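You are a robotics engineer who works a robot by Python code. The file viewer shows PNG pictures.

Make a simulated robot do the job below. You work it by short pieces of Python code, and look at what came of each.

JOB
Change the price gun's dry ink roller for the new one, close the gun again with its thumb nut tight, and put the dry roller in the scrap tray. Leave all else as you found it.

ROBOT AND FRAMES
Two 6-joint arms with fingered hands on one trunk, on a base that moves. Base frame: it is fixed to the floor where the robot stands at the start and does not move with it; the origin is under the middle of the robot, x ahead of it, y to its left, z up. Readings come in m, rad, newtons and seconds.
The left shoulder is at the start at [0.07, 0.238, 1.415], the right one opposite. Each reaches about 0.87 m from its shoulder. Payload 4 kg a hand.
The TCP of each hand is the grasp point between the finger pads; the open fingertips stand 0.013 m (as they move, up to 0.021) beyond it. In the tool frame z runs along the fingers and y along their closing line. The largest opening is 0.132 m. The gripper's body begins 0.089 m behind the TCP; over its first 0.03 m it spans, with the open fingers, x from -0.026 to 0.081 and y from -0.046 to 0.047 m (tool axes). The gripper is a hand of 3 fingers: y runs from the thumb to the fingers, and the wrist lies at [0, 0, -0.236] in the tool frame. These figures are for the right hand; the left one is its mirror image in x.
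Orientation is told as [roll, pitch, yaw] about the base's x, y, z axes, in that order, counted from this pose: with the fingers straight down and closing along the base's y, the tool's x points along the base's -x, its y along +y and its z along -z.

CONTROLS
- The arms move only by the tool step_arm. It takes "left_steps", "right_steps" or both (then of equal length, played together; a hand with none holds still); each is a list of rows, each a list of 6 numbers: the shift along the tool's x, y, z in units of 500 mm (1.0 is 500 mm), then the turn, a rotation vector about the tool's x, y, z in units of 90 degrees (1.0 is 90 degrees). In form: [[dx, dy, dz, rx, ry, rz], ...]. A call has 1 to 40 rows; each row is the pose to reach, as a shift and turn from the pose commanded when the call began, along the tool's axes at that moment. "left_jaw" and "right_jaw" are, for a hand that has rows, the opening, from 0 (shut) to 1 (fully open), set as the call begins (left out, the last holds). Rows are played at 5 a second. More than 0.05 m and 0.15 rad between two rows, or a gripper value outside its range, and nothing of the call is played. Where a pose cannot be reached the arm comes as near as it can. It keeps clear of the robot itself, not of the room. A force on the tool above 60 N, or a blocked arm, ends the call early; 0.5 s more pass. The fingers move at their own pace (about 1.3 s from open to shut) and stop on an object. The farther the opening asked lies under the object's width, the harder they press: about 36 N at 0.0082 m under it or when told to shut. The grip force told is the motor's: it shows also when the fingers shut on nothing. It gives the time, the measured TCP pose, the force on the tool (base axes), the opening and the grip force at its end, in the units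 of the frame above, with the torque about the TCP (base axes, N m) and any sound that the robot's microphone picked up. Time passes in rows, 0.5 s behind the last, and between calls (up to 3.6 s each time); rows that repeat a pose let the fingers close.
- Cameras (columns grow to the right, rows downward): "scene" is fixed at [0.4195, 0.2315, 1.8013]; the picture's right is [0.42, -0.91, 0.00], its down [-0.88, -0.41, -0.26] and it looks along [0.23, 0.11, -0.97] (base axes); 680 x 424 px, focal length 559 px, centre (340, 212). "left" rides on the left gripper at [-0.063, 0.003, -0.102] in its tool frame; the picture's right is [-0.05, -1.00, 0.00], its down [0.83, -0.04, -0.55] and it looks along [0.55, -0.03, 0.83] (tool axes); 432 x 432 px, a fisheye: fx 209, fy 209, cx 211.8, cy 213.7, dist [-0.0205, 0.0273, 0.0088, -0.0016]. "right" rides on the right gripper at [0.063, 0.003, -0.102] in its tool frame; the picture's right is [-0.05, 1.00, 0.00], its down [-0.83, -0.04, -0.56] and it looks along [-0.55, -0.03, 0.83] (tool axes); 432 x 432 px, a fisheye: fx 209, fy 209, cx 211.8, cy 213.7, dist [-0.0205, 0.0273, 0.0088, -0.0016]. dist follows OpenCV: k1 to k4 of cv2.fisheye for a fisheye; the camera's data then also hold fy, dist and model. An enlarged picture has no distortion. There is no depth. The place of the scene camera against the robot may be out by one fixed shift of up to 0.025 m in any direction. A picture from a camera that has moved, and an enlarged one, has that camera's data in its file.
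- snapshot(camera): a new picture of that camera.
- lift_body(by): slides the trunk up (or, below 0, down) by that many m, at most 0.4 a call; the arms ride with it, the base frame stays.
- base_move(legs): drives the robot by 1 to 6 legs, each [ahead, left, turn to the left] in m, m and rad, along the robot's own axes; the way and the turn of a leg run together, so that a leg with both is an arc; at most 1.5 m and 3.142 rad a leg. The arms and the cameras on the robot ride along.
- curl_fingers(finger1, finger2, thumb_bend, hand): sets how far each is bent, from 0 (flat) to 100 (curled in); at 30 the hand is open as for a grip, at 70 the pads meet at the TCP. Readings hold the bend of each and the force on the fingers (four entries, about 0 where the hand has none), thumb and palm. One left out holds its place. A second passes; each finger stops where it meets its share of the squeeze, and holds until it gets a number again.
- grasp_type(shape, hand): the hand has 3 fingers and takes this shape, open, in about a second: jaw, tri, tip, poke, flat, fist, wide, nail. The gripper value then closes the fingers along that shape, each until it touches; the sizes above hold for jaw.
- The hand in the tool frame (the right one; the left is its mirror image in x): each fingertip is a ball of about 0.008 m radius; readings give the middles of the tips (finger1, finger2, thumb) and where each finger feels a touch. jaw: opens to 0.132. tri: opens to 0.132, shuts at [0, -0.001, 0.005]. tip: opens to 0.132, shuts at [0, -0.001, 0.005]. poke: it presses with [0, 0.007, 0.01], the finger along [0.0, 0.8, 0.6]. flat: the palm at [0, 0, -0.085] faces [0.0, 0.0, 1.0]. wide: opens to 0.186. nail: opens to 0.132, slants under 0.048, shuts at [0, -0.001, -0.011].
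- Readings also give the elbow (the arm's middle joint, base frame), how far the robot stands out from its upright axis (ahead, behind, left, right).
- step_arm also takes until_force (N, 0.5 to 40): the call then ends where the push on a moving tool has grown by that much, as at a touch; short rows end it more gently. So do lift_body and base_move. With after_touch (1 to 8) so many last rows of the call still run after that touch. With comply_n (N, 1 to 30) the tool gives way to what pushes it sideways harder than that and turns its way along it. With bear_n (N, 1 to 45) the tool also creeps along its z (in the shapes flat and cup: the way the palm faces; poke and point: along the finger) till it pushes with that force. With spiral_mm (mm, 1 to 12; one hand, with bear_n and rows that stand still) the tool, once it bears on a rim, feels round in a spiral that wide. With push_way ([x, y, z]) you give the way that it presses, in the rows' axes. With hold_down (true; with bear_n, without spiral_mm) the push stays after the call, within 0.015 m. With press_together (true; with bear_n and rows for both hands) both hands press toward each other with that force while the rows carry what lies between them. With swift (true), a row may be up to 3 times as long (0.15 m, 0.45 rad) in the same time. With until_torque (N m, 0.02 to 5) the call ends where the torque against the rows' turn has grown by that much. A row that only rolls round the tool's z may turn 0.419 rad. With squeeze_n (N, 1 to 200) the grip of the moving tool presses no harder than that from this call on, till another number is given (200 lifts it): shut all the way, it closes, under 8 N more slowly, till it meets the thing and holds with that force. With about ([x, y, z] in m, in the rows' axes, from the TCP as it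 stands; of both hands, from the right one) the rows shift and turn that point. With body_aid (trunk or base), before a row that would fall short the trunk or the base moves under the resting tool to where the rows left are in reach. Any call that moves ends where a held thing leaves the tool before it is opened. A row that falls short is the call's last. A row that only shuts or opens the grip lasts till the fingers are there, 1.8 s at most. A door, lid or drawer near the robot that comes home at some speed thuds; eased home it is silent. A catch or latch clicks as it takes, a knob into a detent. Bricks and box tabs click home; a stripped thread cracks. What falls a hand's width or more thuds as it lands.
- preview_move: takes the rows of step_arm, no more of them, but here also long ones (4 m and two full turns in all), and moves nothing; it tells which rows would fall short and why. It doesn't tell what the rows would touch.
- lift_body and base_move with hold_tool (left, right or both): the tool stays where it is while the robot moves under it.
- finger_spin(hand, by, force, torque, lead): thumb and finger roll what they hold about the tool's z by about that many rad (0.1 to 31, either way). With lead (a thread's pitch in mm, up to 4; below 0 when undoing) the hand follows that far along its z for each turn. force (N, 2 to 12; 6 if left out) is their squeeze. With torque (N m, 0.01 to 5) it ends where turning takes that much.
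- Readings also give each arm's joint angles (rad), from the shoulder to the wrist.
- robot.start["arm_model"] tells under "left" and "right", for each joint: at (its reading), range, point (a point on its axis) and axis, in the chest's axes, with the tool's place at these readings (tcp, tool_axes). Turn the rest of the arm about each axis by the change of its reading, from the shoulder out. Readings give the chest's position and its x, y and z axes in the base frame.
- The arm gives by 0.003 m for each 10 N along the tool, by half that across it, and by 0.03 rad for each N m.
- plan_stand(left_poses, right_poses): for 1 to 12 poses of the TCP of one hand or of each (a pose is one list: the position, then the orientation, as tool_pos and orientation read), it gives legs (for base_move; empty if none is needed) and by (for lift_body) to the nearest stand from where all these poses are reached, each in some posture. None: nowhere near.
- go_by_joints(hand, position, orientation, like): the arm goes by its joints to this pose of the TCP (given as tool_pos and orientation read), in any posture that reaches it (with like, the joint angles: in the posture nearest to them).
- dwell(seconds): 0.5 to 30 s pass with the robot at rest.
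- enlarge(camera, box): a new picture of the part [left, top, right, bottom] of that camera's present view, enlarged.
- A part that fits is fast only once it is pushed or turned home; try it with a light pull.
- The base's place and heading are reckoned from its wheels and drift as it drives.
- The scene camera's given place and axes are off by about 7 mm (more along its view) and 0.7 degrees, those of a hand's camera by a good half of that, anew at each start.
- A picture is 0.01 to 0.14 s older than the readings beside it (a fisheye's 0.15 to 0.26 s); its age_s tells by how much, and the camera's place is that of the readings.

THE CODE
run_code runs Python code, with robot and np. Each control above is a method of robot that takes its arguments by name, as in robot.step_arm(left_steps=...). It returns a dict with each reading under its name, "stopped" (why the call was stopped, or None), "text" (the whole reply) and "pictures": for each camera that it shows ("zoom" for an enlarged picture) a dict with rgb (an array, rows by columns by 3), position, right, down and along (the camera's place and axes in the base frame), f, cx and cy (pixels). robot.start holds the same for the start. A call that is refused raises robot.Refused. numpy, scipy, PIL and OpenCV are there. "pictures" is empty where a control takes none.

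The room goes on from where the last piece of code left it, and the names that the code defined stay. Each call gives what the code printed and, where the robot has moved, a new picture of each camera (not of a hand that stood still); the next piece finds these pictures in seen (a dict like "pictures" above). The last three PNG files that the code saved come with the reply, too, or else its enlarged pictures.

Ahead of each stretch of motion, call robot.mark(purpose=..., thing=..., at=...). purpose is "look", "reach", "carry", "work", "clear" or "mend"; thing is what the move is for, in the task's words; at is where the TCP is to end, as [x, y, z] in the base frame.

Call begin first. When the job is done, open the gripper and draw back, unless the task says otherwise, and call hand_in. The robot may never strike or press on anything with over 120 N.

Request:
begin()

```text
The code runs in /workdir/runs/start0.
time: 0.0
left_tool_pos: [0.3959, 0.2825, 0.9688]
left_orientation: [0.0, 0.003, 0.001]
left_ft_force: [-0.2, 0.2, -1.2]
left_ft_torque: [0.01, 0.0, 0.0]
left_width: 0.1318
left_grip_force: 0.1
left_shape: jaw
left_bend: [30.0, 30.0, 30.0]
left_finger forces: [0.1, 0.1, 0.0, 0.0, 0.0, 0.0]
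left_fingertips: [[-0.0122, 0.0737, 0.0051], [0.0113, 0.0746, 0.0048], [0.0004, -0.0744, 0.0041]]
left_joint angles: [-0.014, 0.216, 0.0, 2.026, 0.237, -2.0, 1.674]
left_elbow: [0.0961, 0.3044, 1.1003]
right_tool_pos: [0.6117, -0.1377, 0.9965]
right_orientation: [0.0, 0.004, 0.001]
right_ft_force: [-0.7, 0.3, 0.3]
right_ft_torque: [0.01, 0.0, 0.0]
right_width: 0.1317
right_grip_force: 0.1
right_shape: jaw
right_bend: [30.0, 30.0, 30.0]
right_finger forces: [0.0, 0.0, 0.0, 0.0, 0.1, 0.0]
right_fingertips: [[0.0122, 0.0741, 0.0052], [-0.0119, 0.0741, 0.0046], [0.0004, -0.0745, 0.0041]]
right_joint angles: [0.707, -0.202, 0.0, 1.073, -0.157, -1.787, -1.473]
right_elbow: [0.2973, -0.1746, 1.1947]
trunk travel left (down, up): [-0.86, 0.08]
robot x, y, heading: [0.0022, 0.0009, -0.005]
stands out: [0.653, 0.235, 0.366, 0.302]
chest position: [0.0028, -0.0006, 1.4134]
chest axes: [[1.0, 0.0, -0.0025], [0.0, 1.0, -0.0006], [0.0025, 0.0006, 1.0]]
at 0 s; pictures: scene, right, left
```

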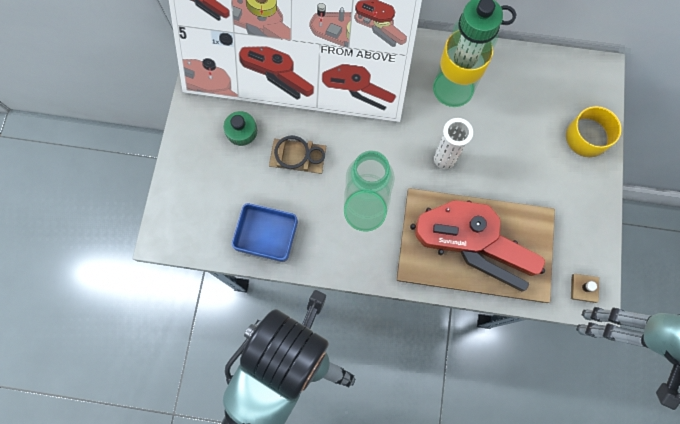

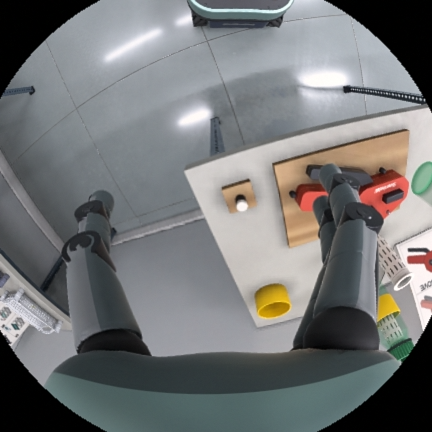

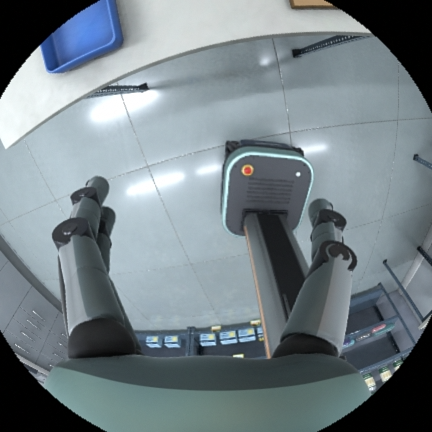

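```python
from PIL import Image
import numpy as np
print(robot.start.keys())
for k,v in robot.start['pictures'].items():
    print(k,{a:b for a,b in v.items() if a!='rgb'})
print(robot.start['arm_model'])
z=robot.enlarge(camera='scene',box=[165,0,425,130])
Image.fromarray(z['pictures']['zoom']['rgb']).save('a.png')
z=robot.enlarge(camera='scene',box=[390,180,610,320])
Image.fromarray(z['pictures']['zoom']['rgb']).save('b.png')
print(z['text'])
```

```text
dict_keys(['stopped', 'text', 'time', 'left_tool_pos', 'left_orientation', 'left_ft_force', 'left_ft_torque', 'left_width', 'left_grip_force', 'left_shape', 'left_bend', 'left_finger forces', 'left_fingertips', 'left_joint angles', 'left_elbow', 'right_tool_pos', 'right_orientation', 'right_ft_force', 'right_ft_torque', 'right_width', 'right_grip_force', 'right_shape', 'right_bend', 'right_finger forces', 'right_fingertips', 'right_joint angles', 'right_elbow', 'trunk travel left (down, up)', 'robot x, y, heading', 'stands out', 'chest position', 'chest axes', 'pictures', 'arm_model'])
scene {'position': array([0.4195, 0.2315, 1.8013]), 'right': array([ 0.422 , -0.9066,  0.    ]), 'down': array([-0.8764, -0.4079, -0.256 ]), 'along': array([ 0.2321,  0.108 , -0.9667]), 'f': 559.0, 'cx': 340.0, 'cy': 212.0, 'age_s': 0.042}
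right {'position': array([ 0.5502, -0.1339,  1.0993]), 'right': array([ 5.400e-02,  9.985e-01, -1.000e-04]), 'down': array([ 0.8298, -0.0447,  0.5563]), 'along': array([ 0.5554, -0.0302, -0.831 ]), 'f': 209.0, 'cx': 211.8, 'cy': 213.7, 'fy': 209.0, 'dist': array([-0.0205,  0.0273,  0.0088, -0.0016]), 'model': 'fisheye', 'age_s': 0.244}
left {'position': array([0.4595, 0.2864, 1.0692]), 'right': array([ 5.290e-02, -9.987e-01,  7.000e-04]), 'down': array([-0.8301, -0.0436,  0.5559]), 'along': array([-0.5551, -0.0299, -0.8312]), 'f': 209.0, 'cx': 211.8, 'cy': 213.7, 'fy': 209.0, 'dist': array([-0.0205,  0.0273,  0.0088, -0.0016]), 'model': 'fisheye', 'age_s': 0.227}
{'left': {'at': [-0.01379, 0.21572, 0.0, 2.02615, 0.23754, -1.99962, 1.67447], 'range': [[-1.15192, 2.96706], [-0.40143, 2.56563], [0.0, 0.0], [0.03491, 2.51327], [-2.86234, 2.86234], [-2.00713, 2.00713], [-3.00197, 3.00197]], 'point': [[0.0664, 0.1671, 0.0007], [0.0664, 0.2369, 0.0007], [0.0654, 0.2575, -0.0932], [0.0928, 0.3057, -0.3127], [0.1968, 0.3019, -0.2967], [0.3905, 0.2817, -0.2067], [0.3907, 0.2817, -0.2617]], 'axis': [[0.0, -1.0, -0.0006], [0.9999, 0.0, -0.0112], [0.0, 0.0, 0.0], [-0.0024, -0.9767, -0.2145], [-0.9028, 0.0944, -0.4195], [-0.1035, -0.9946, -0.0009], [-0.0041, -0.0005, 1.0]], 'slides': [False, False, False, False, False, False, False], 'tcp': [0.3915, 0.2818, -0.4431], 'tool_axes': [[-1.0, 0.0, -0.0041], [0.0, 1.0, 0.0005], [0.0041, 0.0005, -1.0]]}, 'right': {'at': [0.70616, -0.20193, 0.0, 1.07425, -0.15673, -1.78652, -1.47253], 'range': [[-1.15192, 2.96706], [-0.40143, 2.56563], [0.0, 0.0], [0.03491, 2.51327], [-2.86234, 2.86234], [-2.00713, 2.00713], [-3.00197, 3.00197]], 'point': [[0.0664, -0.1686, 0.0005], [0.0664, -0.2384, 0.0005], [0.1277, -0.2191, -0.071], [0.2935, -0.1741, -0.2184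], [0.3975, -0.1591, -0.2253], [0.6059, -0.1387, -0.1785], [0.6061, -0.1386, -0.2335]], 'axis': [[0.0, -1.0, -0.0006], [-0.7592, 0.0004, -0.6509], [0.0, 0.0, 0.0], [0.1305, -0.9796, -0.1527], [0.9713, 0.0954, 0.218], [0.0978, -0.9952, -0.0003], [0.004, 0.0007, -1.0]], 'slides': [False, False, False, False, False, False, False], 'tcp': [0.6068, -0.1385, -0.4148], 'tool_axes': [[-1.0, 0.0002, -0.004], [0.0002, 1.0, 0.0007], [0.004, 0.0007, -1.0]]}}
3.03 times; it has an f, cx and cy of its own
at 0 s; pictures: a.png, b.png
```

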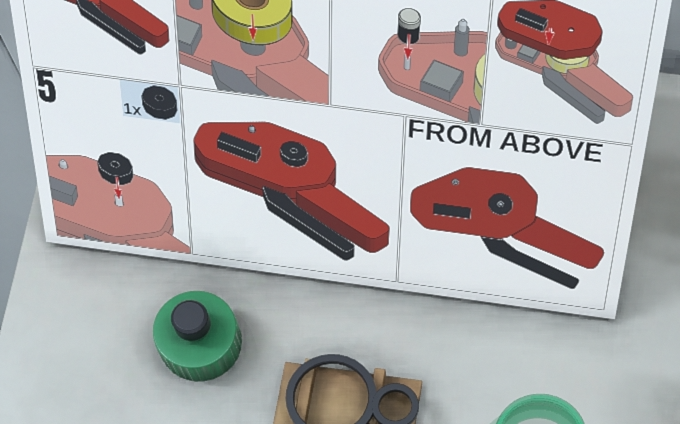

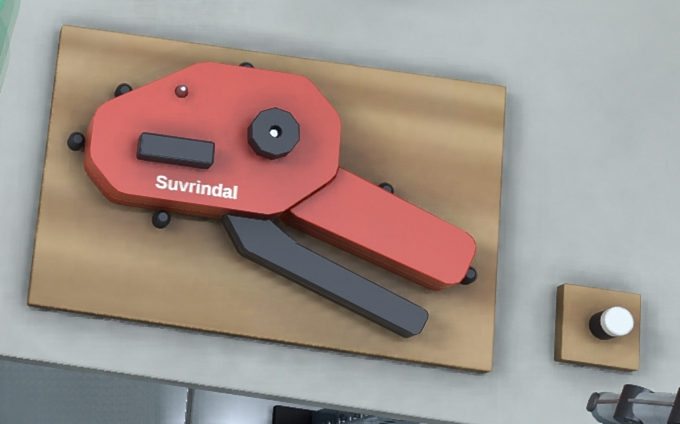

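```python
Z={}
def zoom(cam,box,name):
    z=robot.enlarge(camera=cam,box=box)['pictures']['zoom']
    Image.fromarray(z['rgb']).save(name+'.png'); Z[name]=z
    return z
zoom('scene',[270,0,420,60],'a')
zoom('scene',[405,190,520,262],'b')
zoom('scene',[535,255,635,320],'c')
print({k:v for k,v in Z['b'].items() if k!='rgb'})
```

```text
{'position': array([0.4195, 0.2315, 1.8013]), 'right': array([ 0.422 , -0.9066,  0.    ]), 'down': array([-0.8764, -0.4079, -0.256 ]), 'along': array([ 0.2321,  0.108 , -0.9667]), 'f': 3292.0, 'cx': -381.4, 'cy': 129.6, 'age_s': 0.042}
at 0 s; pictures: a.png, b.png, c.png
```

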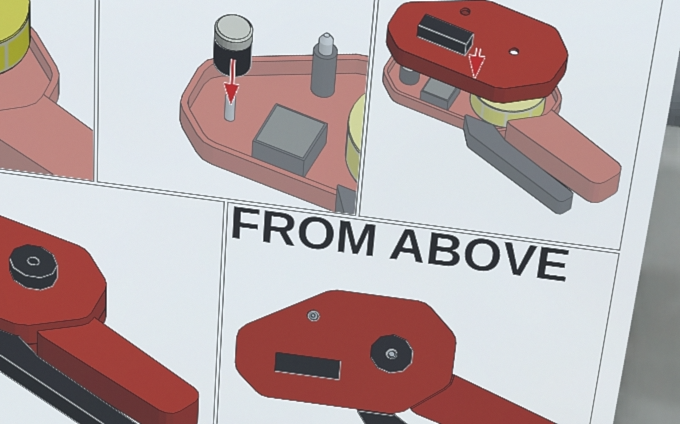

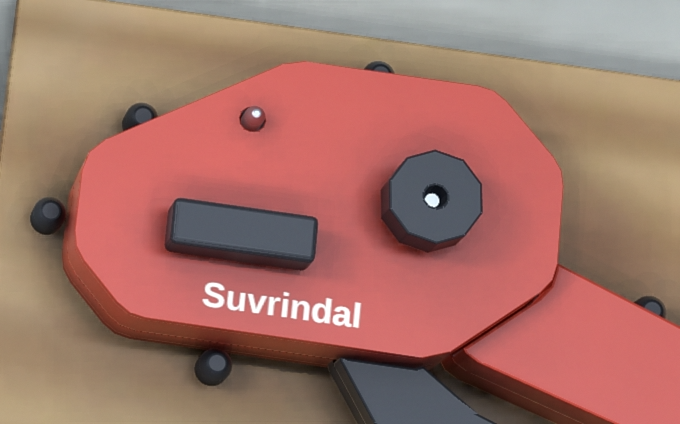

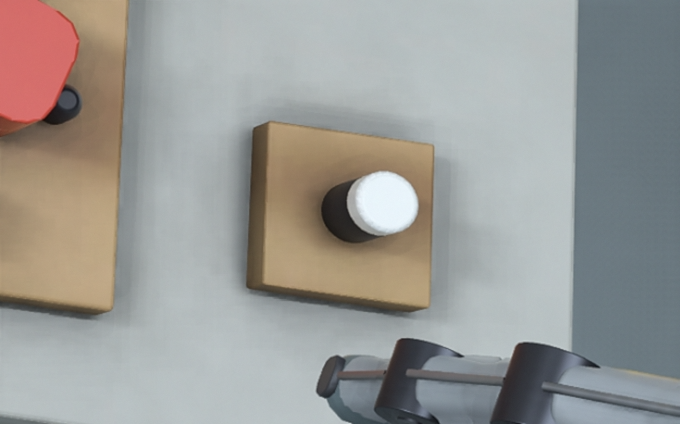

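```python
zoom('right',[205,165,285,245],'d')
zoom('right',[275,130,425,280],'e')
zoom('scene',[165,0,290,80],'f')
print({k:v for k,v in Z['d'].items() if k!='rgb'})
```

```text
{'position': array([ 0.5502, -0.1339,  1.0993]), 'right': array([ 5.400e-02,  9.985e-01, -1.000e-04]), 'down': array([ 0.8298, -0.0447,  0.5563]), 'along': array([ 0.5554, -0.0302, -0.831 ]), 'f': 1063.1, 'cx': 34.8, 'cy': 264.0, 'age_s': 0.244}
at 0 s; pictures: d.png, e.png, f.png
```

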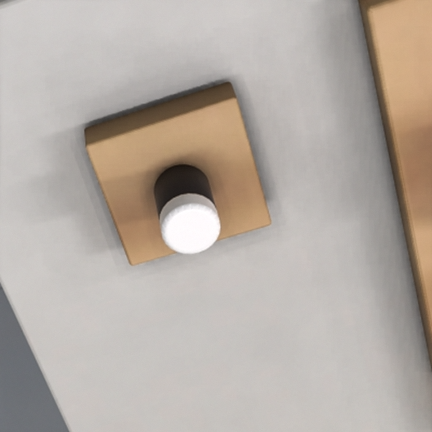

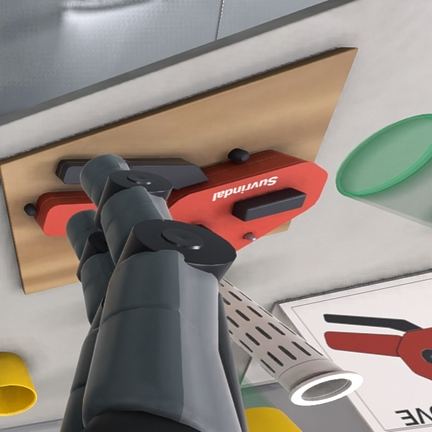

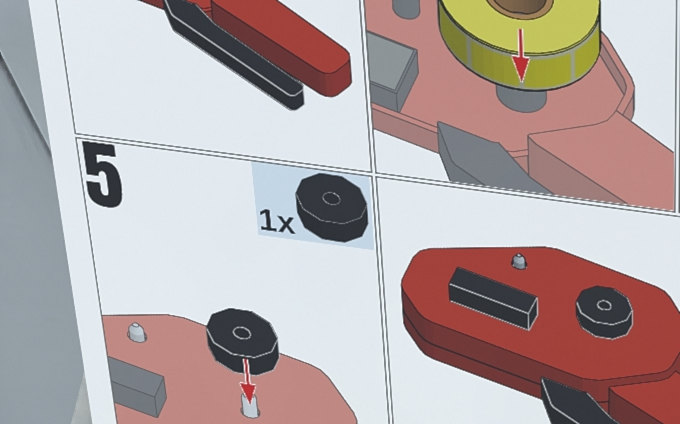

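```python
import cv2
from scipy.spatial.transform import Rotation as Rot
np.set_printoptions(precision=4,suppress=True)
def ray(p,u,v):
    if p.get('model')=='fisheye':
        K=np.array([[p['f'],0,p['cx']],[0,p['fy'],p['cy']],[0,0,1.]])
        xd=(u-p['cx'])/p['f']; yd=(v-p['cy'])/p['fy']; td=np.hypot(xd,yd); k=p['dist']; t=td
        for _ in range(30):
            t=td/(1+k[0]*t**2+k[1]*t**4+k[2]*t**6+k[3]*t**8)
        s=np.sin(t)/max(td,1e-9)
        d=np.array(p['right'])*xd*s+np.array(p['down'])*yd*s+np.array(p['along'])*np.cos(t)
    else:
        d=np.array(p['right'])*(u-p['cx'])/p['f']+np.array(p['down'])*(v-p['cy'])/p['f']+np.array(p['along'])
    return np.array(p['position']),d/np.linalg.norm(d)
def atz(p,u,v,z):
    o,d=ray(p,u,v); return o+d*(z-o[2])/d[2]
def tri(*obs):
    A=np.zeros((3,3));b=np.zeros(3);rs=[ray(*o) for o in obs]
    for o,d in rs:
        M=np.eye(3)-np.outer(d,d);A+=M;b+=M@o
    x=np.linalg.solve(A,b)
    return x,[float(np.linalg.norm(np.cross(x-o,d))) for o,d in rs]
def proj(p,X):
    q=np.array(X)-np.array(p['position']); x,y,z=q@p['right'],q@p['down'],q@p['along']
    if p.get('model')=='fisheye':
        r=np.hypot(x,y);t=np.arctan2(r,z);k=p['dist'];td=t*(1+k[0]*t**2+k[1]*t**4+k[2]*t**6+k[3]*t**8)
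        return np.array([p['cx']+p['f']*td*x/r,p['cy']+p['fy']*td*y/r])
    return np.array([p['cx']+p['f']*x/z,p['cy']+p['f']*y/z])
S0=robot.start['pictures']['scene'];R0=robot.start['pictures']['right'];L0=robot.start['pictures']['left']
print('roller top',tri((Z['c'],383,203),(Z['d'],190,228)))
for a,b in [((270,122),(270,224)),((434,144),(131,264)),((429,307),(87,146)),((263,287),(235,96))]:
    print('block',tri((Z['c'],*a),(Z['d'],*b)))
print('pin',tri((Z['b'],256,113),(Z['e'],254,237)))
print('peg',tri((Z['b'],212,367),(Z['e'],240,157)))
print('bar',tri((Z['b'],174,200),(Z['e'],306,203)), tri((Z['b'],319,216),(Z['e'],246,222)))
print('table corner',tri((S0,620,326),(R0,185,170)))
print('board corner',tri((S0,551,300),(R0,273,165)),tri((S0,398,280),(R0,408,131)),tri((S0,555,208),(R0,289,247)))
```

```text
roller top (array([ 0.7062, -0.1015,  0.8557]), [0.00256916453119385, 0.002569164531193864])
block (array([ 0.7204, -0.075 ,  0.8337]), [0.0029532884668673517, 0.002953288466867535])
block (array([ 0.7336, -0.1164,  0.8323]), [0.0033593648980151463, 0.0033593648980148882])
block (array([ 0.6911, -0.1282,  0.8351]), [0.0030036181464834577, 0.003003618146483741])
block (array([ 0.6776, -0.0874,  0.8357]), [0.0026893882253413433, 0.00268938822534127])
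pin (array([0.7225, 0.1695, 0.8693]), [0.004157828122867878, 0.004157828122867743])
peg (array([0.6564, 0.149 , 0.8398]), [0.0021056347136939996, 0.0021056347136940903])
bar (array([0.6853, 0.1814, 0.8777]), [0.004426263319522736, 0.0044262633195227274]) (array([0.6992, 0.1418, 0.8787]), [0.003514333338575073, 0.0035143333385754495])
table corner (array([ 0.6718, -0.1841,  0.8055]), [0.006977348400860453, 0.006977348400860381])
board corner (array([ 0.6582, -0.0545,  0.8308]), [0.005471320982362628, 0.005471320982362529]) (array([0.5816, 0.1967, 0.8316]), [0.0023656560771010905, 0.0023656560771012744]) (array([ 0.8195, -0.0053,  0.8278]), [0.004694955084441766, 0.004694955084441632])
at 0 s; pictures: none, as the robot has not moved
```

```python
R_down=np.array([[-1,0,0],[0,1,0],[0,0,-1.]])
def Rof(o): return Rot.from_euler('xyz',o).as_matrix()@R_down
def pose(r,h): return np.array(r[h+'_tool_pos']),Rof(r[h+'_orientation'])
def tips(r,h):
    p,R=pose(r,h); return [p+R@np.array(t) for t in r[h+'_fingertips']]
from PIL import ImageDraw
def overlay(p,pts,name,col=(255,0,255),r=3,scale=1):
    im=Image.fromarray(p['rgb'])
    if scale!=1: im=im.resize((im.width*scale,im.height*scale),Image.LANCZOS)
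    d=ImageDraw.Draw(im)
    for X in pts:
        u,v=(proj(p,X)+0.5)*scale-0.5; d.ellipse([u-r,v-r,u+r,v+r],outline=col)
    im.save(name+'.png')
for h in ['left','right']:
    for t in tips(robot.start,h): print(h,t,proj(S0,t))
z=zoom('scene',[565,285,680,357],'g'); overlay(z,tips(robot.start,'right'),'g')
z=zoom('scene',[260,280,400,400],'h'); overlay(z,tips(robot.start,'left'),'h')
overlay(R0,tips(robot.start,'right'),'i',scale=2)
```

```text
left [0.408  0.3562 0.9637] [259.6717 330.2888]
left [0.3845 0.3571 0.964 ] [251.7595 344.9376]
left [0.3956 0.2081 0.9647] [347.7588 382.8393]
right [ 0.5994 -0.0636  0.9913] [582.159  331.8954]
right [ 0.6235 -0.0636  0.9919] [587.7181 316.2331]
right [ 0.6114 -0.2122  0.9924] [686.9446 369.8975]
at 0 s; pictures: g.png, h.png, i.png
```

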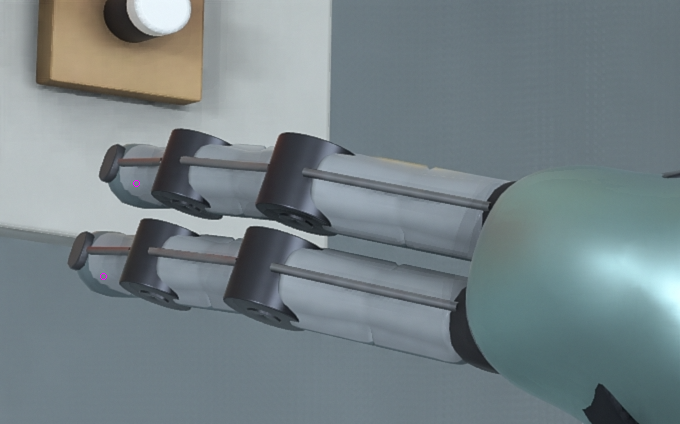

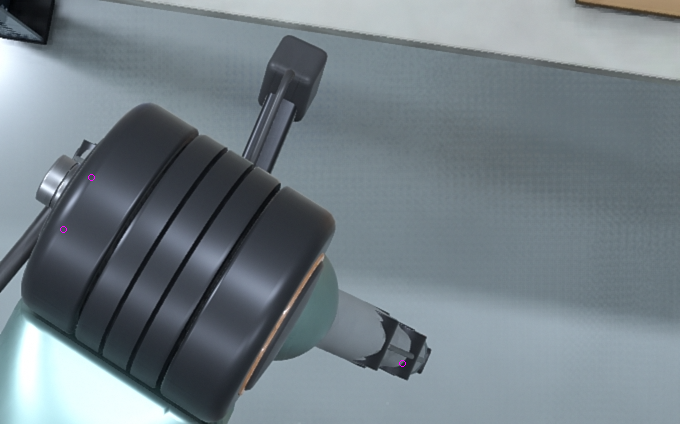

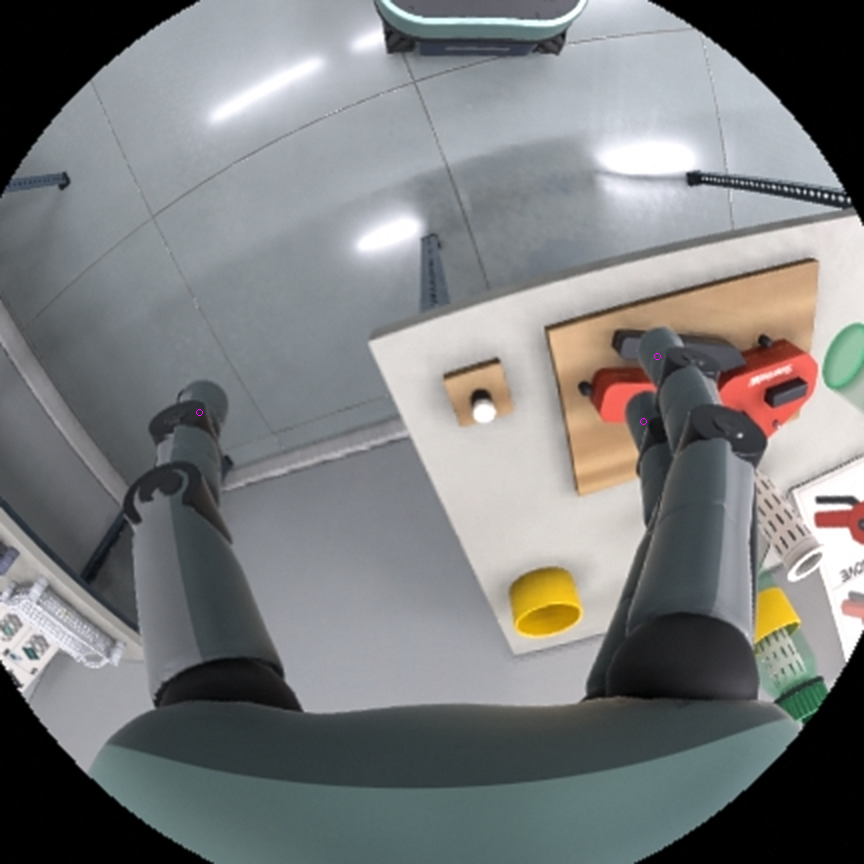

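```python
zt=0.82
for n,(u,v,z) in dict(tabFL=(136,262,zt),tabFR=(620,326,zt),tabBR=(625,53,zt),tray=(266,232,zt+0.02),tray1=(243,204,zt+.03),tray2=(299,214,zt+.03),tray3=(289,262,zt+.03),tray4=(232,251,zt+.03),botbase=(366,208,zt),strbase=(446,156,zt),yel=(588,137,zt),card1=(183,92,zt),card2=(402,122,zt),bFL=(398,280,.832),bFR=(551,300,.832),bBR=(555,208,.832),bBL=(408,188,.832)).items():
    print(n,atz(S0,u,v,z))
b=atz(S0,366,208,zt)
for h in [0.1,0.15,0.18,0.2]: print(h,proj(S0,b+[0,0,h]))
b=atz(S0,446,156,zt)
for h in [0.08,0.1,0.12,0.14]: print(h,proj(S0,b+[0,0,h]))
print('tray tri',tri((S0,232,251,),(L0,47,72)),tri((S0,289,262,),(L0,122,45)))
print('nut',atz(Z['b'],434,196,0.877),'bar',atz(Z['b'],245,226,0.878),'pin',atz(Z['b'],253,118,0.866))
print('leg',atz(R0,215,118,0.02),atz(R0,346,89,0.02),atz(L0,146,87,0.02),atz(L0,296,52,0.02))
print('base front',atz(L0,226,146,0.1),atz(L0,300,150,0.1),atz(L0,265,145,0.25),atz(R0,240,24,0.1),atz(R0,240,16,0.25))
print('wall foot',atz(R0,115,240,0),atz(R0,200,215,0),atz(R0,0,170,0),atz(R0,60,280,0),atz(R0,45,287,0))
zoom('scene',[200,110,500,297],'a')
zoom('right',[0,150,150,400],'b')
zoom('left',[0,0,200,200],'c')
```

```text
tabFL [0.4192 0.6305 0.82  ]
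tabFR [ 0.6745 -0.182   0.82  ]
tabBR [ 1.1841 -0.03    0.82  ]
tray [0.5622 0.4417 0.84  ]
tray1 [0.5888 0.4994 0.85  ]
tray2 [0.6142 0.4016 0.85  ]
tray3 [0.5303 0.3798 0.85  ]
tray4 [0.5059 0.4776 0.85  ]
botbase [0.6819 0.3014 0.82  ]
strbase [0.8365 0.2075 0.82  ]
yel [ 0.9846 -0.0206  0.82  ]
card1 [0.7442 0.716  0.82  ]
card2 [0.8648 0.309  0.82  ]
bFL [0.5839 0.1968 0.832 ]
bFR [ 0.6634 -0.0557  0.832 ]
bBR [ 0.822  -0.0074  0.832 ]
bBL [0.7451 0.2469 0.832 ]
0.1 [368.7505 192.037 ]
0.15 [370.344  182.7257]
0.18 [371.3878 176.6264]
0.2 [372.1245 172.3216]
0.08 [454.5085 139.6613]
0.1 [456.8484 135.1581]
0.12 [459.286 130.467]
0.14 [461.8274 125.5761]
tray tri (array([0.5028, 0.4774, 0.8523]), [0.0028755146572609653, 0.002875514657260958]) (array([0.5258, 0.3869, 0.8254]), [0.008001816496063853, 0.008001816496063843])
nut [0.7228 0.1128 0.877 ] bar [0.6913 0.159  0.878 ] pin [0.726  0.1683 0.866 ]
leg [ 0.6925 -0.1257  0.02  ] [0.49   0.6056 0.02  ] [0.4823 0.6074 0.02  ] [ 0.7157 -0.1068  0.02  ]
base front [0.201  0.2048 0.1   ] [ 0.2209 -0.1717  0.1   ] [0.2597 0.0584 0.25  ] [0.2296 0.0065 0.1   ] [ 0.2439 -0.013   0.25  ]
wall foot [ 1.4851 -0.9201  0.    ] [ 1.2908 -0.2494  0.    ] [ 0.7646 -1.872   0.    ] [ 2.0806 -1.9089  0.    ] [ 2.2814 -2.3325  0.    ]
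at 0 s; pictures: a.png, b.png, c.png
```

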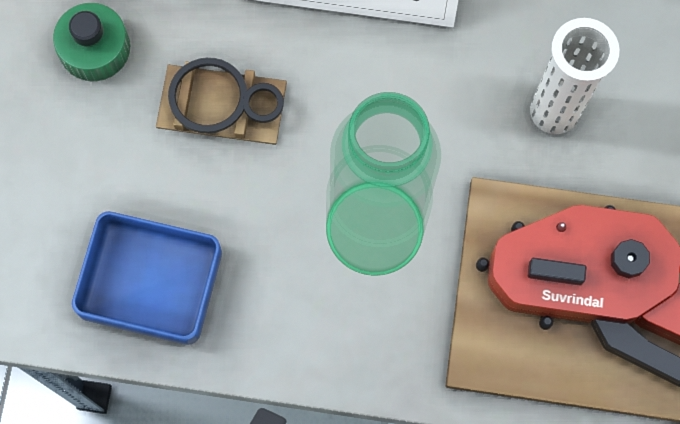

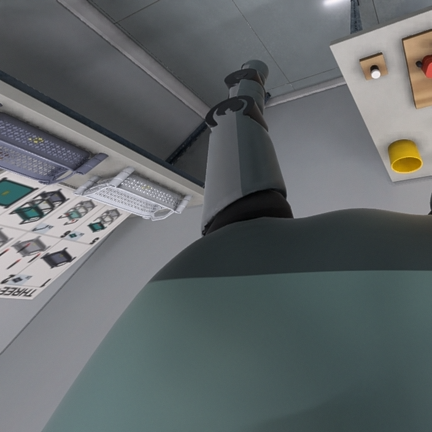

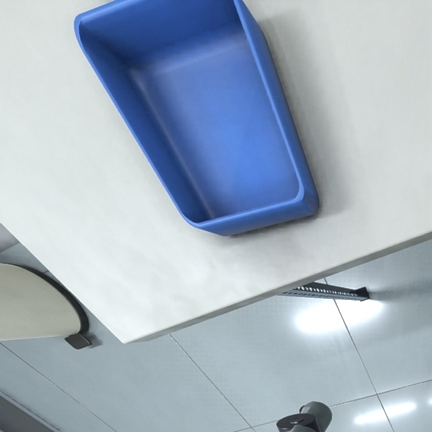

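```python
from scipy.optimize import least_squares
AM=robot.start['arm_model']
def fk(h,q):
    m=AM[h]; p=np.array(m['tcp']); R=np.array(m['tool_axes']).T; el=np.array(m['point'][3])
    for i in range(6,-1,-1):
        a=np.array(m['axis'][i])
        if np.linalg.norm(a)<.5: continue
        Ri=Rot.from_rotvec(a/np.linalg.norm(a)*(q[i]-m['at'][i])).as_matrix(); o=np.array(m['point'][i])
        p=o+Ri@(p-o); R=Ri@R
        if i<3: el=o+Ri@(el-o)
    return p,R,el
def ik(h,p,R,q0=None):
    m=AM[h]; q0=np.array(m['at'] if q0 is None else q0); idx=[0,1,3,4,5,6]
    def f(x):
        q=q0.copy();q[idx]=x;P,Q,_=fk(h,q)
        return np.r_[P-p,0.2*Rot.from_matrix(Q@R.T).as_rotvec()]
    s=least_squares(f,q0[idx]); q=q0.copy();q[idx]=s.x
    return q,np.linalg.norm(s.fun)
eu=np.array([-0.3,0.954,0]);ev=np.array([0.954,0.3,0]);O=np.array([0.6634,-0.0557,0])
def T(u,v,z): return O+u*eu+v*ev+np.array([0,0,z])
YAW=np.arctan2(0.3,0.954)-np.pi/2
tg=dict(nut=T(.143,.107,.875),nuthi=T(.143,.107,.95),bar=T(.196,.091,.875),cov=T(.09,.225,.845),rol=T(.225,.09,.86),tray=T(.504,.053,.85),trayhi=T(.5,.03,.93),mid=T(.3,.0,.93),new=T(-.057,.027,.853),newhi=T(-.057,.027,.93),nutset=T(.05,.13,.84))
for (bx,by,bh,dz) in [(0.28,-0.24,0,0),(0.30,-0.25,0,0),(0.28,-0.15,-0.2,0),(0.25,-0.24,0,-0.05)]:
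    print('stand',bx,by,bh,dz)
    Rb=Rot.from_euler('z',bh).as_matrix(); c=np.array([bx,by,1.4134+dz])
    for n,p in tg.items():
        q,e=ik('left',Rb.T@(p-c),Rb.T@Rof([0,0,YAW]),[0.5,0,0,1.3,0,-1.7,0.4])
        print('  ',n,q.round(2),round(e,4),'elbow',(c+Rb@fk('left',q)[2]).round(2))
print(robot.plan_stand(left_poses=[list(p)+[0,0,YAW] for p in tg.values()])['text'])
print('other table leg',atz(R0,32,90,0.02), 'left thing',atz(L0,20,200,0.02))
```

```text
stand 0.28 -0.24 0 0
   nut [ 0.1   0.33  0.    1.55  0.33 -1.65  0.3 ] 0.0 elbow [0.41 0.1  1.12]
   nuthi [ 0.12  0.4   0.    1.74  0.42 -1.85  0.38] 0.0 elbow [0.41 0.12 1.13]
   bar [-0.01  0.49  0.    1.6   0.49 -1.59  0.32] 0.0 elbow [0.38 0.15 1.13]
   cov [ 0.6   0.18  0.    0.76  0.15 -1.38  0.17] 0.0 elbow [0.55 0.05 1.17]
   rol [-0.03  0.55  0.    1.54  0.55 -1.51  0.29] 0.0 elbow [0.37 0.16 1.14]
   tray [-1.81  2.14  0.    0.95  3.54 -0.53 -1.03] 0.0 elbow [0.51 0.27 1.35]
   trayhi [-0.89  1.57  0.    1.28  1.91 -0.75 -0.14] 0.0074 elbow [0.37 0.32 1.39]
   mid [-0.75  1.46  0.    1.94  1.15 -0.92  0.77] 0.0 elbow [0.34 0.32 1.37]
   new [ 0.04 -0.28  0.    1.56 -0.28 -1.6   0.31] 0.0 elbow [ 0.39 -0.09  1.11]
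   newhi [ 0.06 -0.35  0.    1.78 -0.36 -1.82  0.23] 0.0 elbow [ 0.39 -0.11  1.12]
   nutset [ 0.26  0.08  0.    1.29  0.08 -1.55  0.28] 0.0 elbow [0.46 0.02 1.11]
stand 0.3 -0.25 0 0
   nut [ 0.03  0.38  0.    1.61  0.38 -1.64  0.32] 0.0 elbow [0.41 0.11 1.12]
   nuthi [ 0.05  0.47  0.    1.8   0.49 -1.83  0.41] 0.0 elbow [0.41 0.13 1.13]
   bar [-0.08  0.55  0.    1.65  0.55 -1.56  0.34] 0.0 elbow [0.38 0.16 1.14]
   cov [ 0.51  0.21  0.    0.9   0.18 -1.43  0.18] 0.0 elbow [0.55 0.05 1.16]
   rol [-0.1   0.61  0.    1.58  0.61 -1.48  0.31] 0.0 elbow [0.37 0.17 1.15]
   tray [-1.83  2.11  0.    0.95  3.58 -0.54 -1.09] 0.0 elbow [0.52 0.26 1.34]
   trayhi [-0.94  1.57  0.    1.23  2.   -0.75 -0.24] 0.0129 elbow [0.38 0.31 1.39]
   mid [-0.86  1.57  0.    1.93  1.19 -0.82  0.82] 0.0108 elbow [0.39 0.31 1.39]
   new [-0.02 -0.27  0.    1.64 -0.27 -1.61  0.29] 0.0 elbow [ 0.39 -0.1   1.1 ]
   newhi [-0.01 -0.35  0.    1.85 -0.36 -1.83  0.21] 0.0 elbow [ 0.39 -0.12  1.11]
   nutset [ 0.19  0.11  0.    1.37  0.11 -1.57  0.28] 0.0 elbow [0.46 0.02 1.11]
stand 0.28 -0.15 -0.2 0
   nut [-0.11  0.38  0.    1.76  0.38 -1.65  0.58] 0.0 elbow [0.41 0.19 1.12]
   nuthi [-0.09  0.5   0.    1.96  0.51 -1.83  0.69] 0.0 elbow [0.43 0.22 1.13]
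   bar [-0.26  0.58  0.    1.83  0.56 -1.54  0.65] 0.0 elbow [0.39 0.25 1.15]
   cov [ 0.34  0.25  0.    1.14  0.24 -1.5   0.4 ] 0.0 elbow [0.54 0.12 1.13]
   rol [-0.31  0.65  0.    1.79  0.63 -1.44  0.64] 0.0 elbow [0.38 0.27 1.16]
   tray [-1.13  1.43  0.    1.4   1.78 -0.45  0.12] 0.0 elbow [0.43 0.39 1.37]
   trayhi [-1.16  1.57  0.    1.29  2.2  -0.71 -0.17] 0.0668 elbow [0.47 0.38 1.39]
   mid [-1.01  1.57  0.    2.15  0.87 -0.86  1.38] 0.0235 elbow [0.47 0.38 1.39]
   new [-0.02 -0.32  0.    1.61 -0.32 -1.6   0.49] 0.0 elbow [ 0.4  -0.03  1.11]
   newhi [-0.01 -0.4   0.    1.83 -0.41 -1.81  0.4 ] 0.0 elbow [ 0.4  -0.06  1.12]
   nutset [ 0.11  0.1   0.    1.48  0.1  -1.59  0.5 ] 0.0 elbow [0.46 0.09 1.1 ]
stand 0.25 -0.24 0 -0.05
   nut [ 0.2   0.34  0.    1.57  0.34 -1.78  0.3 ] 0.0 elbow [0.41 0.1  1.07]
   nuthi [ 0.26  0.4   0.    1.73  0.42 -1.98  0.37] 0.0 elbow [0.42 0.12 1.09]
   bar [ 0.1   0.51  0.    1.63  0.51 -1.72  0.33] 0.0 elbow [0.38 0.15 1.09]
   cov [ 0.7   0.18  0.    0.76  0.14 -1.47  0.18] 0.0 elbow [0.54 0.05 1.14]
   rol [ 0.07  0.57  0.    1.58  0.57 -1.65  0.31] 0.0 elbow [0.37 0.17 1.1 ]
   tray [-1.52  2.05  0.    1.06  3.05 -0.54 -0.71] 0.0 elbow [0.47 0.28 1.34]
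   trayhi [-0.7   1.57  0.    1.26  1.83 -0.98 -0.1 ] 0.0173 elbow [0.34 0.32 1.35]
   mid [-0.65  1.57  0.    1.95  1.3  -1.    0.77] 0.0071 elbow [0.34 0.32 1.35]
   new [ 0.14 -0.29  0.    1.6  -0.29 -1.74  0.3 ] 0.0 elbow [ 0.39 -0.1   1.06]
   newhi [ 0.19 -0.35  0.    1.77 -0.37 -1.95  0.23] 0.0 elbow [ 0.4  -0.11  1.07]
   nutset [ 0.35  0.08  0.    1.31  0.08 -1.67  0.28] 0.0 elbow [0.46 0.02 1.07]
legs: None
by: None
other table leg [ 0.3143 -1.21    0.02  ] left thing [-0.1899  1.791   0.02  ]
at 0 s; pictures: scene
```

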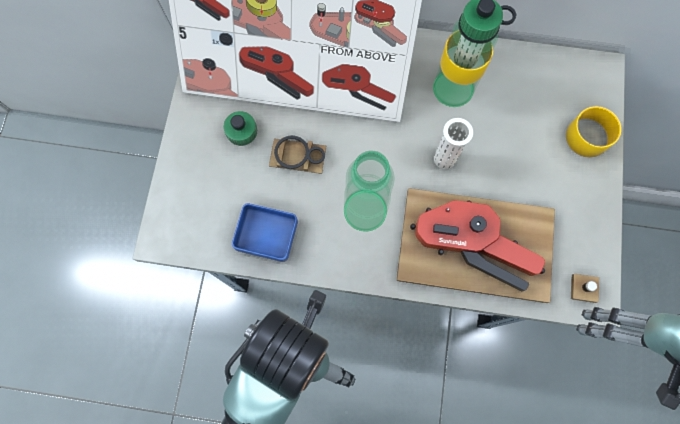

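```python
rng=np.array(AM['left']['range'])
def margin(q):
    return min(min(q[i]-rng[i,0],rng[i,1]-q[i]) for i in [0,1,4,5,6])
def evalstand(bx,by,bh,dz,show=False,tg=tg):
    Rb=Rot.from_euler('z',bh).as_matrix(); c=np.array([bx,by,1.4134+dz]); ms=[];q2=[];q4=[]
    for n,p in tg.items():
        q,e=ik('left',Rb.T@(p-c),Rb.T@Rof([0,0,YAW]),[0.3,0.3,0,1.2,0.3,-1.5,0.3])
        ms.append(margin(q) if e<1e-4 else -1);q2.append(q[1]);q4.append(q[3])
        if show: print('  ',n,q.round(2),round(e,4),'elbow',(c+Rb@fk('left',q)[2]).round(2))
        elif ms[-1]<0: return None
    return min(ms),max(q2),min(q4)
res=[]
for bh in [-0.2,-0.1,0,0.1,0.2,0.3]:
  for bx in [0.15,0.2,0.25,0.3]:
    for by in np.arange(-0.34,-0.05,0.04):
      for dz in [0,0.06]:
        r=evalstand(bx,by,bh,dz)
        if r: res.append((round(r[0],2),round(r[1],2),round(r[2],2),bx,round(by,2),bh,dz))
for r in sorted(res,key=lambda r:r[1])[:40]: print(r)
```

```text
(np.float64(0.03), np.float64(1.68), np.float64(0.41), 0.25, np.float64(-0.22), 0, 0)
(np.float64(0.11), np.float64(1.93), np.float64(0.37), 0.3, np.float64(-0.3), 0.1, 0)
at 0 s; pictures: none, as the robot has not moved
```

```python
tg2=dict(cov=T(.10,.215,.845),tray=T(.495,.05,.855),trayhi=T(.48,.04,.895),mid=T(.335,.015,.895),newhi=T(-.057,.027,.90),new=T(-.057,.027,.853),nut=T(.143,.107,.875),nuthi=T(.143,.107,.93),bar=T(.196,.091,.875),rol=T(.225,.09,.86),nutset=T(.05,.13,.84))
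res=[]
for bh in [-0.2,-0.1,0,0.1,0.2]:
  for bx in [0.18,0.21,0.24,0.27]:
    for by in np.arange(-0.33,-0.05,0.03):
      for dz in [-0.04,0,0.03]:
        r=evalstand(bx,by,bh,dz,tg=tg2)
        if r: res.append((float(round(r[0],2)),float(round(r[1],2)),float(round(r[2],2)),bx,float(round(by,2)),bh,dz))
for r in sorted(res,key=lambda r:r[1])[:40]: print(r)
evalstand(0.24,-0.21,0,0,True,tg2)
```

```text
(0.07, 0.98, 0.37, 0.27, -0.27, 0.1, 0)
(0.12, 1.07, 0.63, 0.27, -0.3, 0.1, -0.04)
(0.03, 1.1, 0.72, 0.27, -0.27, 0.1, -0.04)
(0.04, 1.11, 0.47, 0.24, -0.21, 0, 0)
(0.18, 1.15, 0.7, 0.27, -0.27, 0, 0)
(0.09, 1.2, 0.77, 0.27, -0.24, 0, 0)
(0.19, 1.21, 0.19, 0.21, -0.21, -0.1, 0)
(0.0, 1.24, 0.45, 0.21, -0.06, -0.2, 0.03)
(0.09, 1.27, 0.72, 0.24, -0.24, 0, -0.04)
(0.24, 1.29, 0.69, 0.24, -0.24, -0.1, 0)
(0.23, 1.33, 0.61, 0.24, -0.27, -0.1, 0)
(0.01, 1.34, 0.77, 0.24, -0.21, 0, -0.04)
(0.11, 1.71, 0.62, 0.21, -0.24, -0.1, -0.04)
(0.1, 1.9, 0.52, 0.24, -0.3, 0, -0.04)
(0.11, 1.92, 0.64, 0.24, -0.27, 0, -0.04)
   cov [ 0.77  0.13  0.    0.47  0.1  -1.25  0.19] 0.0 elbow [0.55 0.07 1.21]
   tray [-0.12  0.95  0.    1.07  1.06 -1.18 -0.13] 0.0 elbow [0.31 0.29 1.23]
   trayhi [-0.32  1.11  0.    1.31  1.21 -1.15  0.05] 0.0 elbow [0.29 0.31 1.27]
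   mid [-0.32  0.92  0.    1.72  0.89 -1.34  0.43] 0.0 elbow [0.27 0.28 1.22]
   newhi [ 0.18 -0.36  0.    1.51 -0.35 -1.7   0.33] 0.0 elbow [ 0.39 -0.09  1.12]
   new [ 0.18 -0.32  0.    1.37 -0.31 -1.56  0.37] 0.0 elbow [ 0.39 -0.07  1.12]
   nut [ 0.22  0.22  0.    1.42  0.21 -1.65  0.27] 0.0 elbow [0.41 0.1  1.12]
   nuthi [ 0.24  0.25  0.    1.57  0.25 -1.81  0.31] 0.0 elbow [0.41 0.11 1.12]
   bar [ 0.13  0.36  0.    1.49  0.36 -1.63  0.28] 0.0 elbow [0.38 0.14 1.12]
   rol [ 0.1   0.42  0.    1.44  0.42 -1.56  0.25] 0.0 elbow [0.37 0.16 1.13]
   nutset [ 0.4   0.01  0.    1.09  0.01 -1.49  0.3 ] 0.0 elbow [0.46 0.03 1.13]
at 0 s; pictures: none, as the robot has not moved
```

```python
evalstand(0.25,-0.245,0,0,True,tg2)
robot.mark(purpose='reach',thing='thumb nut',at=[0.722,0.113,0.88])
r=robot.base_move(legs=[[0.249,-0.244,0.0]])
print(r['text'])
```

```text
cov [ 0.73  0.19  0.    0.54  0.14 -1.28  0.14] 0.0 elbow [0.55 0.05 1.2 ]
   tray [-0.04  0.95  0.    0.9   1.09 -1.17 -0.28] 0.0 elbow [0.34 0.25 1.23]
   trayhi [-1.46  2.03  0.    1.17  2.9  -0.46 -0.59] 0.0 elbow [0.46 0.28 1.4 ]
   mid [-0.38  1.03  0.    1.66  1.   -1.24  0.38] 0.0 elbow [0.28 0.27 1.25]
   newhi [ 0.14 -0.28  0.    1.59 -0.28 -1.73  0.3 ] 0.0 elbow [ 0.39 -0.1   1.11]
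   new [ 0.14 -0.24  0.    1.45 -0.24 -1.6   0.33] 0.0 elbow [ 0.39 -0.09  1.11]
   nut [ 0.2   0.31  0.    1.42  0.3  -1.63  0.26] 0.0 elbow [0.41 0.09 1.12]
   nuthi [ 0.21  0.35  0.    1.58  0.35 -1.79  0.31] 0.0 elbow [0.41 0.1  1.13]
   bar [ 0.1   0.46  0.    1.48  0.45 -1.59  0.26] 0.0 elbow [0.38 0.13 1.13]
   rol [ 0.08  0.51  0.    1.42  0.51 -1.52  0.23] 0.0 elbow [0.37 0.15 1.14]
   nutset [ 0.37  0.08  0.    1.13  0.08 -1.5   0.27] 0.0 elbow [0.46 0.02 1.13]
time: 2.9
left_tool_pos: [0.6403, 0.0421, 0.9682]
left_orientation: [-0.002, 0.003, 0.001]
left_ft_force: [0.1, 0.8, 0.1]
left_ft_torque: [0.03, 0.01, 0.03]
left_width: 0.1318
left_grip_force: 0.1
left_shape: jaw
left_bend: [30.0, 30.0, 30.0]
left_finger forces: [0.0, 0.1, 0.1, 0.0, 0.0, 0.0]
left_fingertips: [[-0.0122, 0.0737, 0.0051], [0.0113, 0.0746, 0.0048], [0.0004, -0.0744, 0.0041]]
left_joint angles: [-0.012, 0.216, 0.0, 2.025, 0.239, -2.0, 1.676]
left_elbow: [0.3382, 0.0657, 1.0999]
right_tool_pos: [0.8554, -0.3788, 0.9966]
right_orientation: [0.0, 0.004, 0.001]
right_ft_force: [0.0, -0.5, -0.6]
right_ft_torque: [0.02, 0.01, 0.02]
right_width: 0.1317
right_grip_force: 0.0
right_shape: jaw
right_bend: [30.0, 30.0, 30.0]
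right_finger forces: [0.0, 0.0, 0.1, 0.1, 0.1, 0.0]
right_fingertips: [[0.0122, 0.0741, 0.0052], [-0.0119, 0.0741, 0.0046], [0.0004, -0.0745, 0.0041]]
right_joint angles: [0.707, -0.201, 0.0, 1.073, -0.157, -1.787, -1.473]
right_elbow: [0.5384, -0.4136, 1.1919]
trunk travel left (down, up): [-0.86, 0.08]
robot x, y, heading: [0.2431, -0.2417, -0.003]
stands out: [0.653, 0.258, 0.366, 0.302]
chest position: [0.247, -0.2401, 1.4148]
chest axes: [[1.0, 0.0005, -0.0029], [-0.0005, 1.0, -0.0002], [0.0029, 0.0002, 1.0]]
at 3 s; pictures: scene, right, left
```

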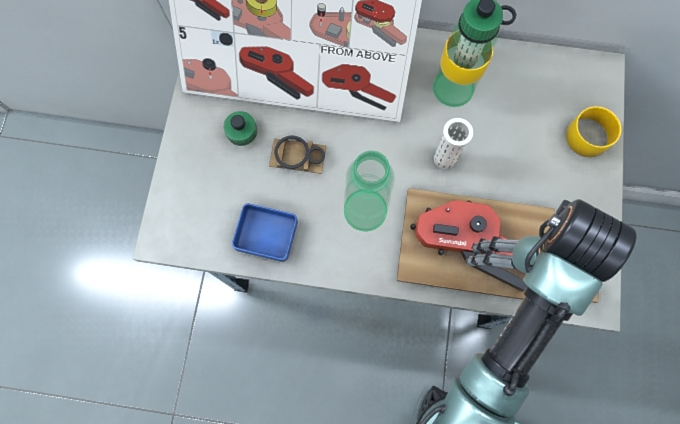

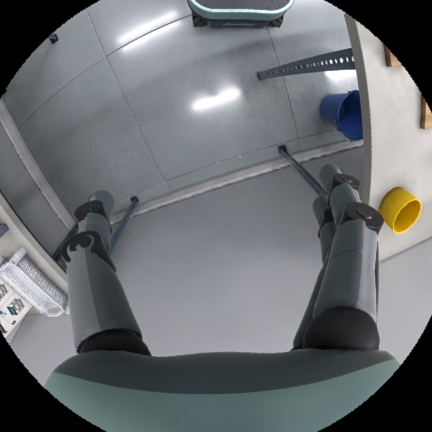

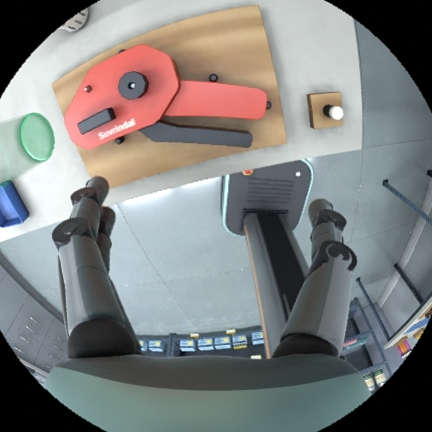

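```python
views={}
def keep(name,rd):
    views[name]=dict(rd=rd,left=seen.get('left'),scene=seen.get('scene'))
keep('v1',r)
zoom('left',[60,35,190,165],'v1a')
zoom('left',[295,75,365,145],'v1b')
zoom('left',[105,58,161,114],'v1c')
for k in ['v1a','v1b','v1c']: print({a:b for a,b in Z[k].items() if a!='rgb'})
```

```text
{'position': array([0.7031, 0.0459, 1.0706]), 'right': array([ 0.053 , -0.9986,  0.0002]), 'down': array([-0.8292, -0.0439,  0.5573]), 'along': array([-0.5565, -0.0297, -0.8303]), 'f': 350.1, 'cx': 453.5, 'cy': 515.2, 'age_s': 0.231}
{'position': array([0.7031, 0.0459, 1.0706]), 'right': array([ 0.053 , -0.9986,  0.0002]), 'down': array([-0.8292, -0.0439,  0.5573]), 'along': array([-0.5565, -0.0297, -0.8303]), 'f': 654.8, 'cx': -287.8, 'cy': 660.2, 'age_s': 0.231}
{'position': array([0.7031, 0.0459, 1.0706]), 'right': array([ 0.053 , -0.9986,  0.0002]), 'down': array([-0.8292, -0.0439,  0.5573]), 'along': array([-0.5565, -0.0297, -0.8303]), 'f': 854.3, 'cx': 635.0, 'cy': 885.2, 'age_s': 0.231}
at 3 s; pictures: v1a.png, v1b.png, v1c.png
```

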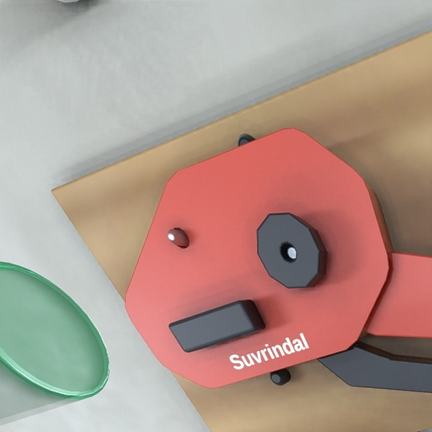

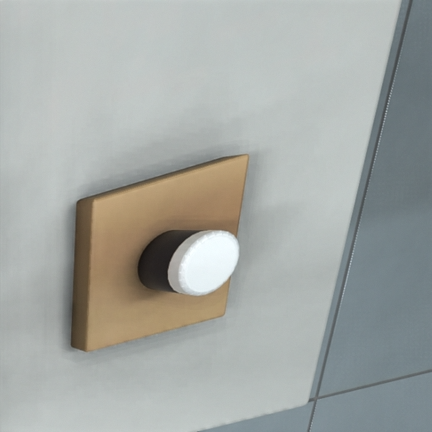

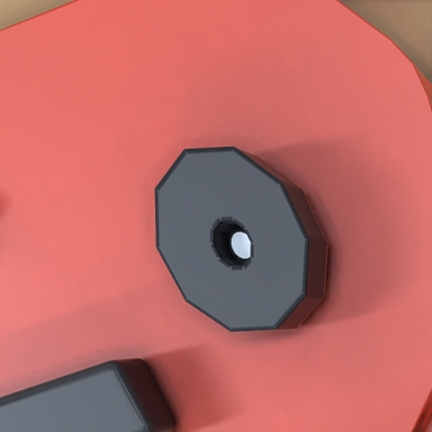

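```python
print('nut',tri((Z['v1c'],231,242),(Z['b'] if False else S0,478.7,223.2)))
print('roller',tri((Z['v1b'],208,262),(Z['d'],190,228)))
last=r
def Ry(yaw): return Rof([0,0,yaw])
def rows_for(wps,step=0.02,rstep=0.12,start=None,ease=True,hold=0,blend=0.0):
    """wps: list of (pos,R); smooth rows from the present pose"""
    p0,R0_=pose(last,'left') if start is None else start
    P=[p0]+[np.array(w[0],float) for w in wps]; Rs=[R0_]+[w[1] for w in wps]
    dp=[];dr=[]
    for i in range(len(wps)):
        rv=Rot.from_matrix(Rs[i].T@Rs[i+1]).as_rotvec()
        n=max(2,int(200*max(np.linalg.norm(P[i+1]-P[i])/step,np.linalg.norm(rv)/rstep)/10))
        for s in np.arange(n)/n:
            dp.append(P[i]+s*(P[i+1]-P[i])); dr.append(Rot.from_matrix(R0_.T@Rs[i]@Rot.from_rotvec(rv*s).as_matrix()).as_rotvec())
    dp.append(P[-1]);dr.append(Rot.from_matrix(R0_.T@Rs[-1]).as_rotvec())
    X=np.c_[np.array(dp),np.array(dr)]
    k=int(blend*20) if blend else (30 if ease else 0)
    if k>1:
        X=np.r_[np.repeat(X[:1],k-1,0),X,np.repeat(X[-1:],k-1,0)]
        X=np.array([np.convolve(X[:,j],np.ones(k)/k,'valid') for j in range(6)]).T
    n=max(1,int(np.ceil((len(X)-1)/20)))
    out=[]
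    for s in np.arange(1,n+1)/n:
        x=X[int(round(s*(len(X)-1)))]
        out.append(list(R0_.T@(x[:3]-p0)/0.5)+list(x[3:]/(np.pi/2)))
    out+= [out[-1]]*hold
    return [[float(v) for v in o] for o in out]
def brief(r):
    print({k:r.get(k) for k in ['time','stopped','left_tool_pos','left_orientation','left_ft_force','left_ft_torque','left_width','left_grip_force','left_bend','left_finger forces','left_fingertips','left_joint angles','chest position']})
    known=set(robot.start.keys())
    print({k:v for k,v in r.items() if k not in known})
def go(wps,jaw=None,step=0.02,rstep=0.12,hold=0,ease=True,blend=0.0,**kw):
    global last
    rows=rows_for(wps,step,rstep,hold=hold,ease=ease,blend=blend)
    a=dict(left_steps=rows,**kw)
    if jaw is not None: a['left_jaw']=jaw
    last=robot.step_arm(**a); brief(last); return last
last=robot.grasp_type(shape='tip',hand='left'); brief(last)
r=go([([0.69,0.08,0.945],Ry(YAW*0.55))],jaw=0.55)
```

```text
nut (array([0.7123, 0.1135, 0.8989]), [0.0039463604739431385, 0.003946360473943258])
roller (array([ 0.7029, -0.0983,  0.8523]), [0.002942861990676981, 0.0029428619906770267])
{'time': 3.8, 'stopped': None, 'left_tool_pos': [0.6397, 0.0428, 0.9685], 'left_orientation': [-0.002, 0.003, 0.001], 'left_ft_force': [0.0, 0.3, 0.1], 'left_ft_torque': [0.0, 0.02, 0.01], 'left_width': 0.1318, 'left_grip_force': 0.1, 'left_bend': [30.0, 30.0, 30.0], 'left_finger forces': [0.0, 0.0, 0.0, 0.1, 0.1, 0.0], 'left_fingertips': [[-0.0122, 0.0737, 0.0051], [0.0113, 0.0746, 0.0048], [0.0004, -0.0744, 0.0041]], 'left_joint angles': [-0.012, 0.216, 0.0, 2.025, 0.239, -2.0, 1.676], 'chest position': [0.2474, -0.2397, 1.4149]}
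{}
{'time': 6.4, 'stopped': None, 'left_tool_pos': [0.6913, 0.0795, 0.9458], 'left_orientation': [0.001, 0.001, -0.698], 'left_ft_force': [0.7, -0.1, 0.2], 'left_ft_torque': [-0.02, 0.0, -0.02], 'left_width': 0.0716, 'left_grip_force': 0.0, 'left_bend': [48.0, 48.0, 48.0], 'left_finger forces': [0.0, 0.0, 0.1, 0.0, 0.0, 0.0], 'left_fingertips': [[-0.0128, 0.0447, 0.0048], [0.012, 0.0438, 0.0062], [0.0, -0.045, 0.0037]], 'left_joint angles': [0.115, 0.291, 0.0, 1.782, 0.304, -1.887, 0.935], 'chest position': [0.2478, -0.2396, 1.4149]}
{"left joints allow a turn about the tool's z of": [3.84, -1.92]}
at 6 s; pictures: scene, left
```

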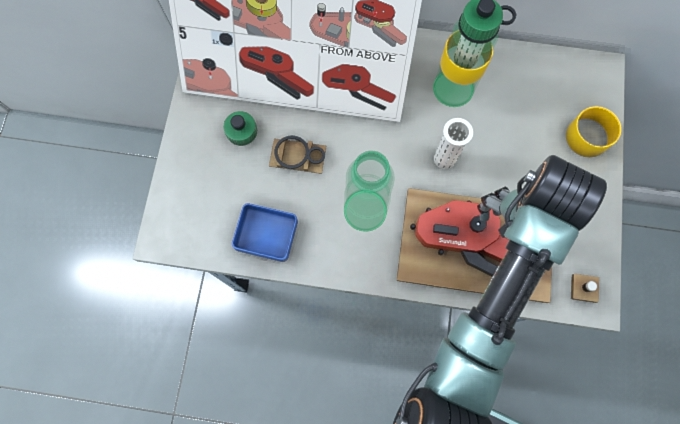

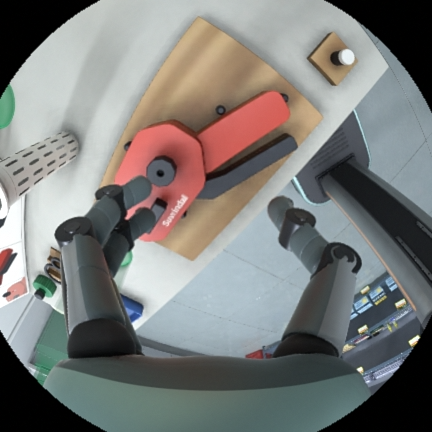

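```python
keep('v2',last)
zoom('left',[95,105,225,235],'v2a')
zoom('left',[298,22,368,92],'v2b')
zoom('left',[133,143,189,199],'v2c')
```

```text
at 6 s; pictures: v2a.png, v2b.png, v2c.png
```

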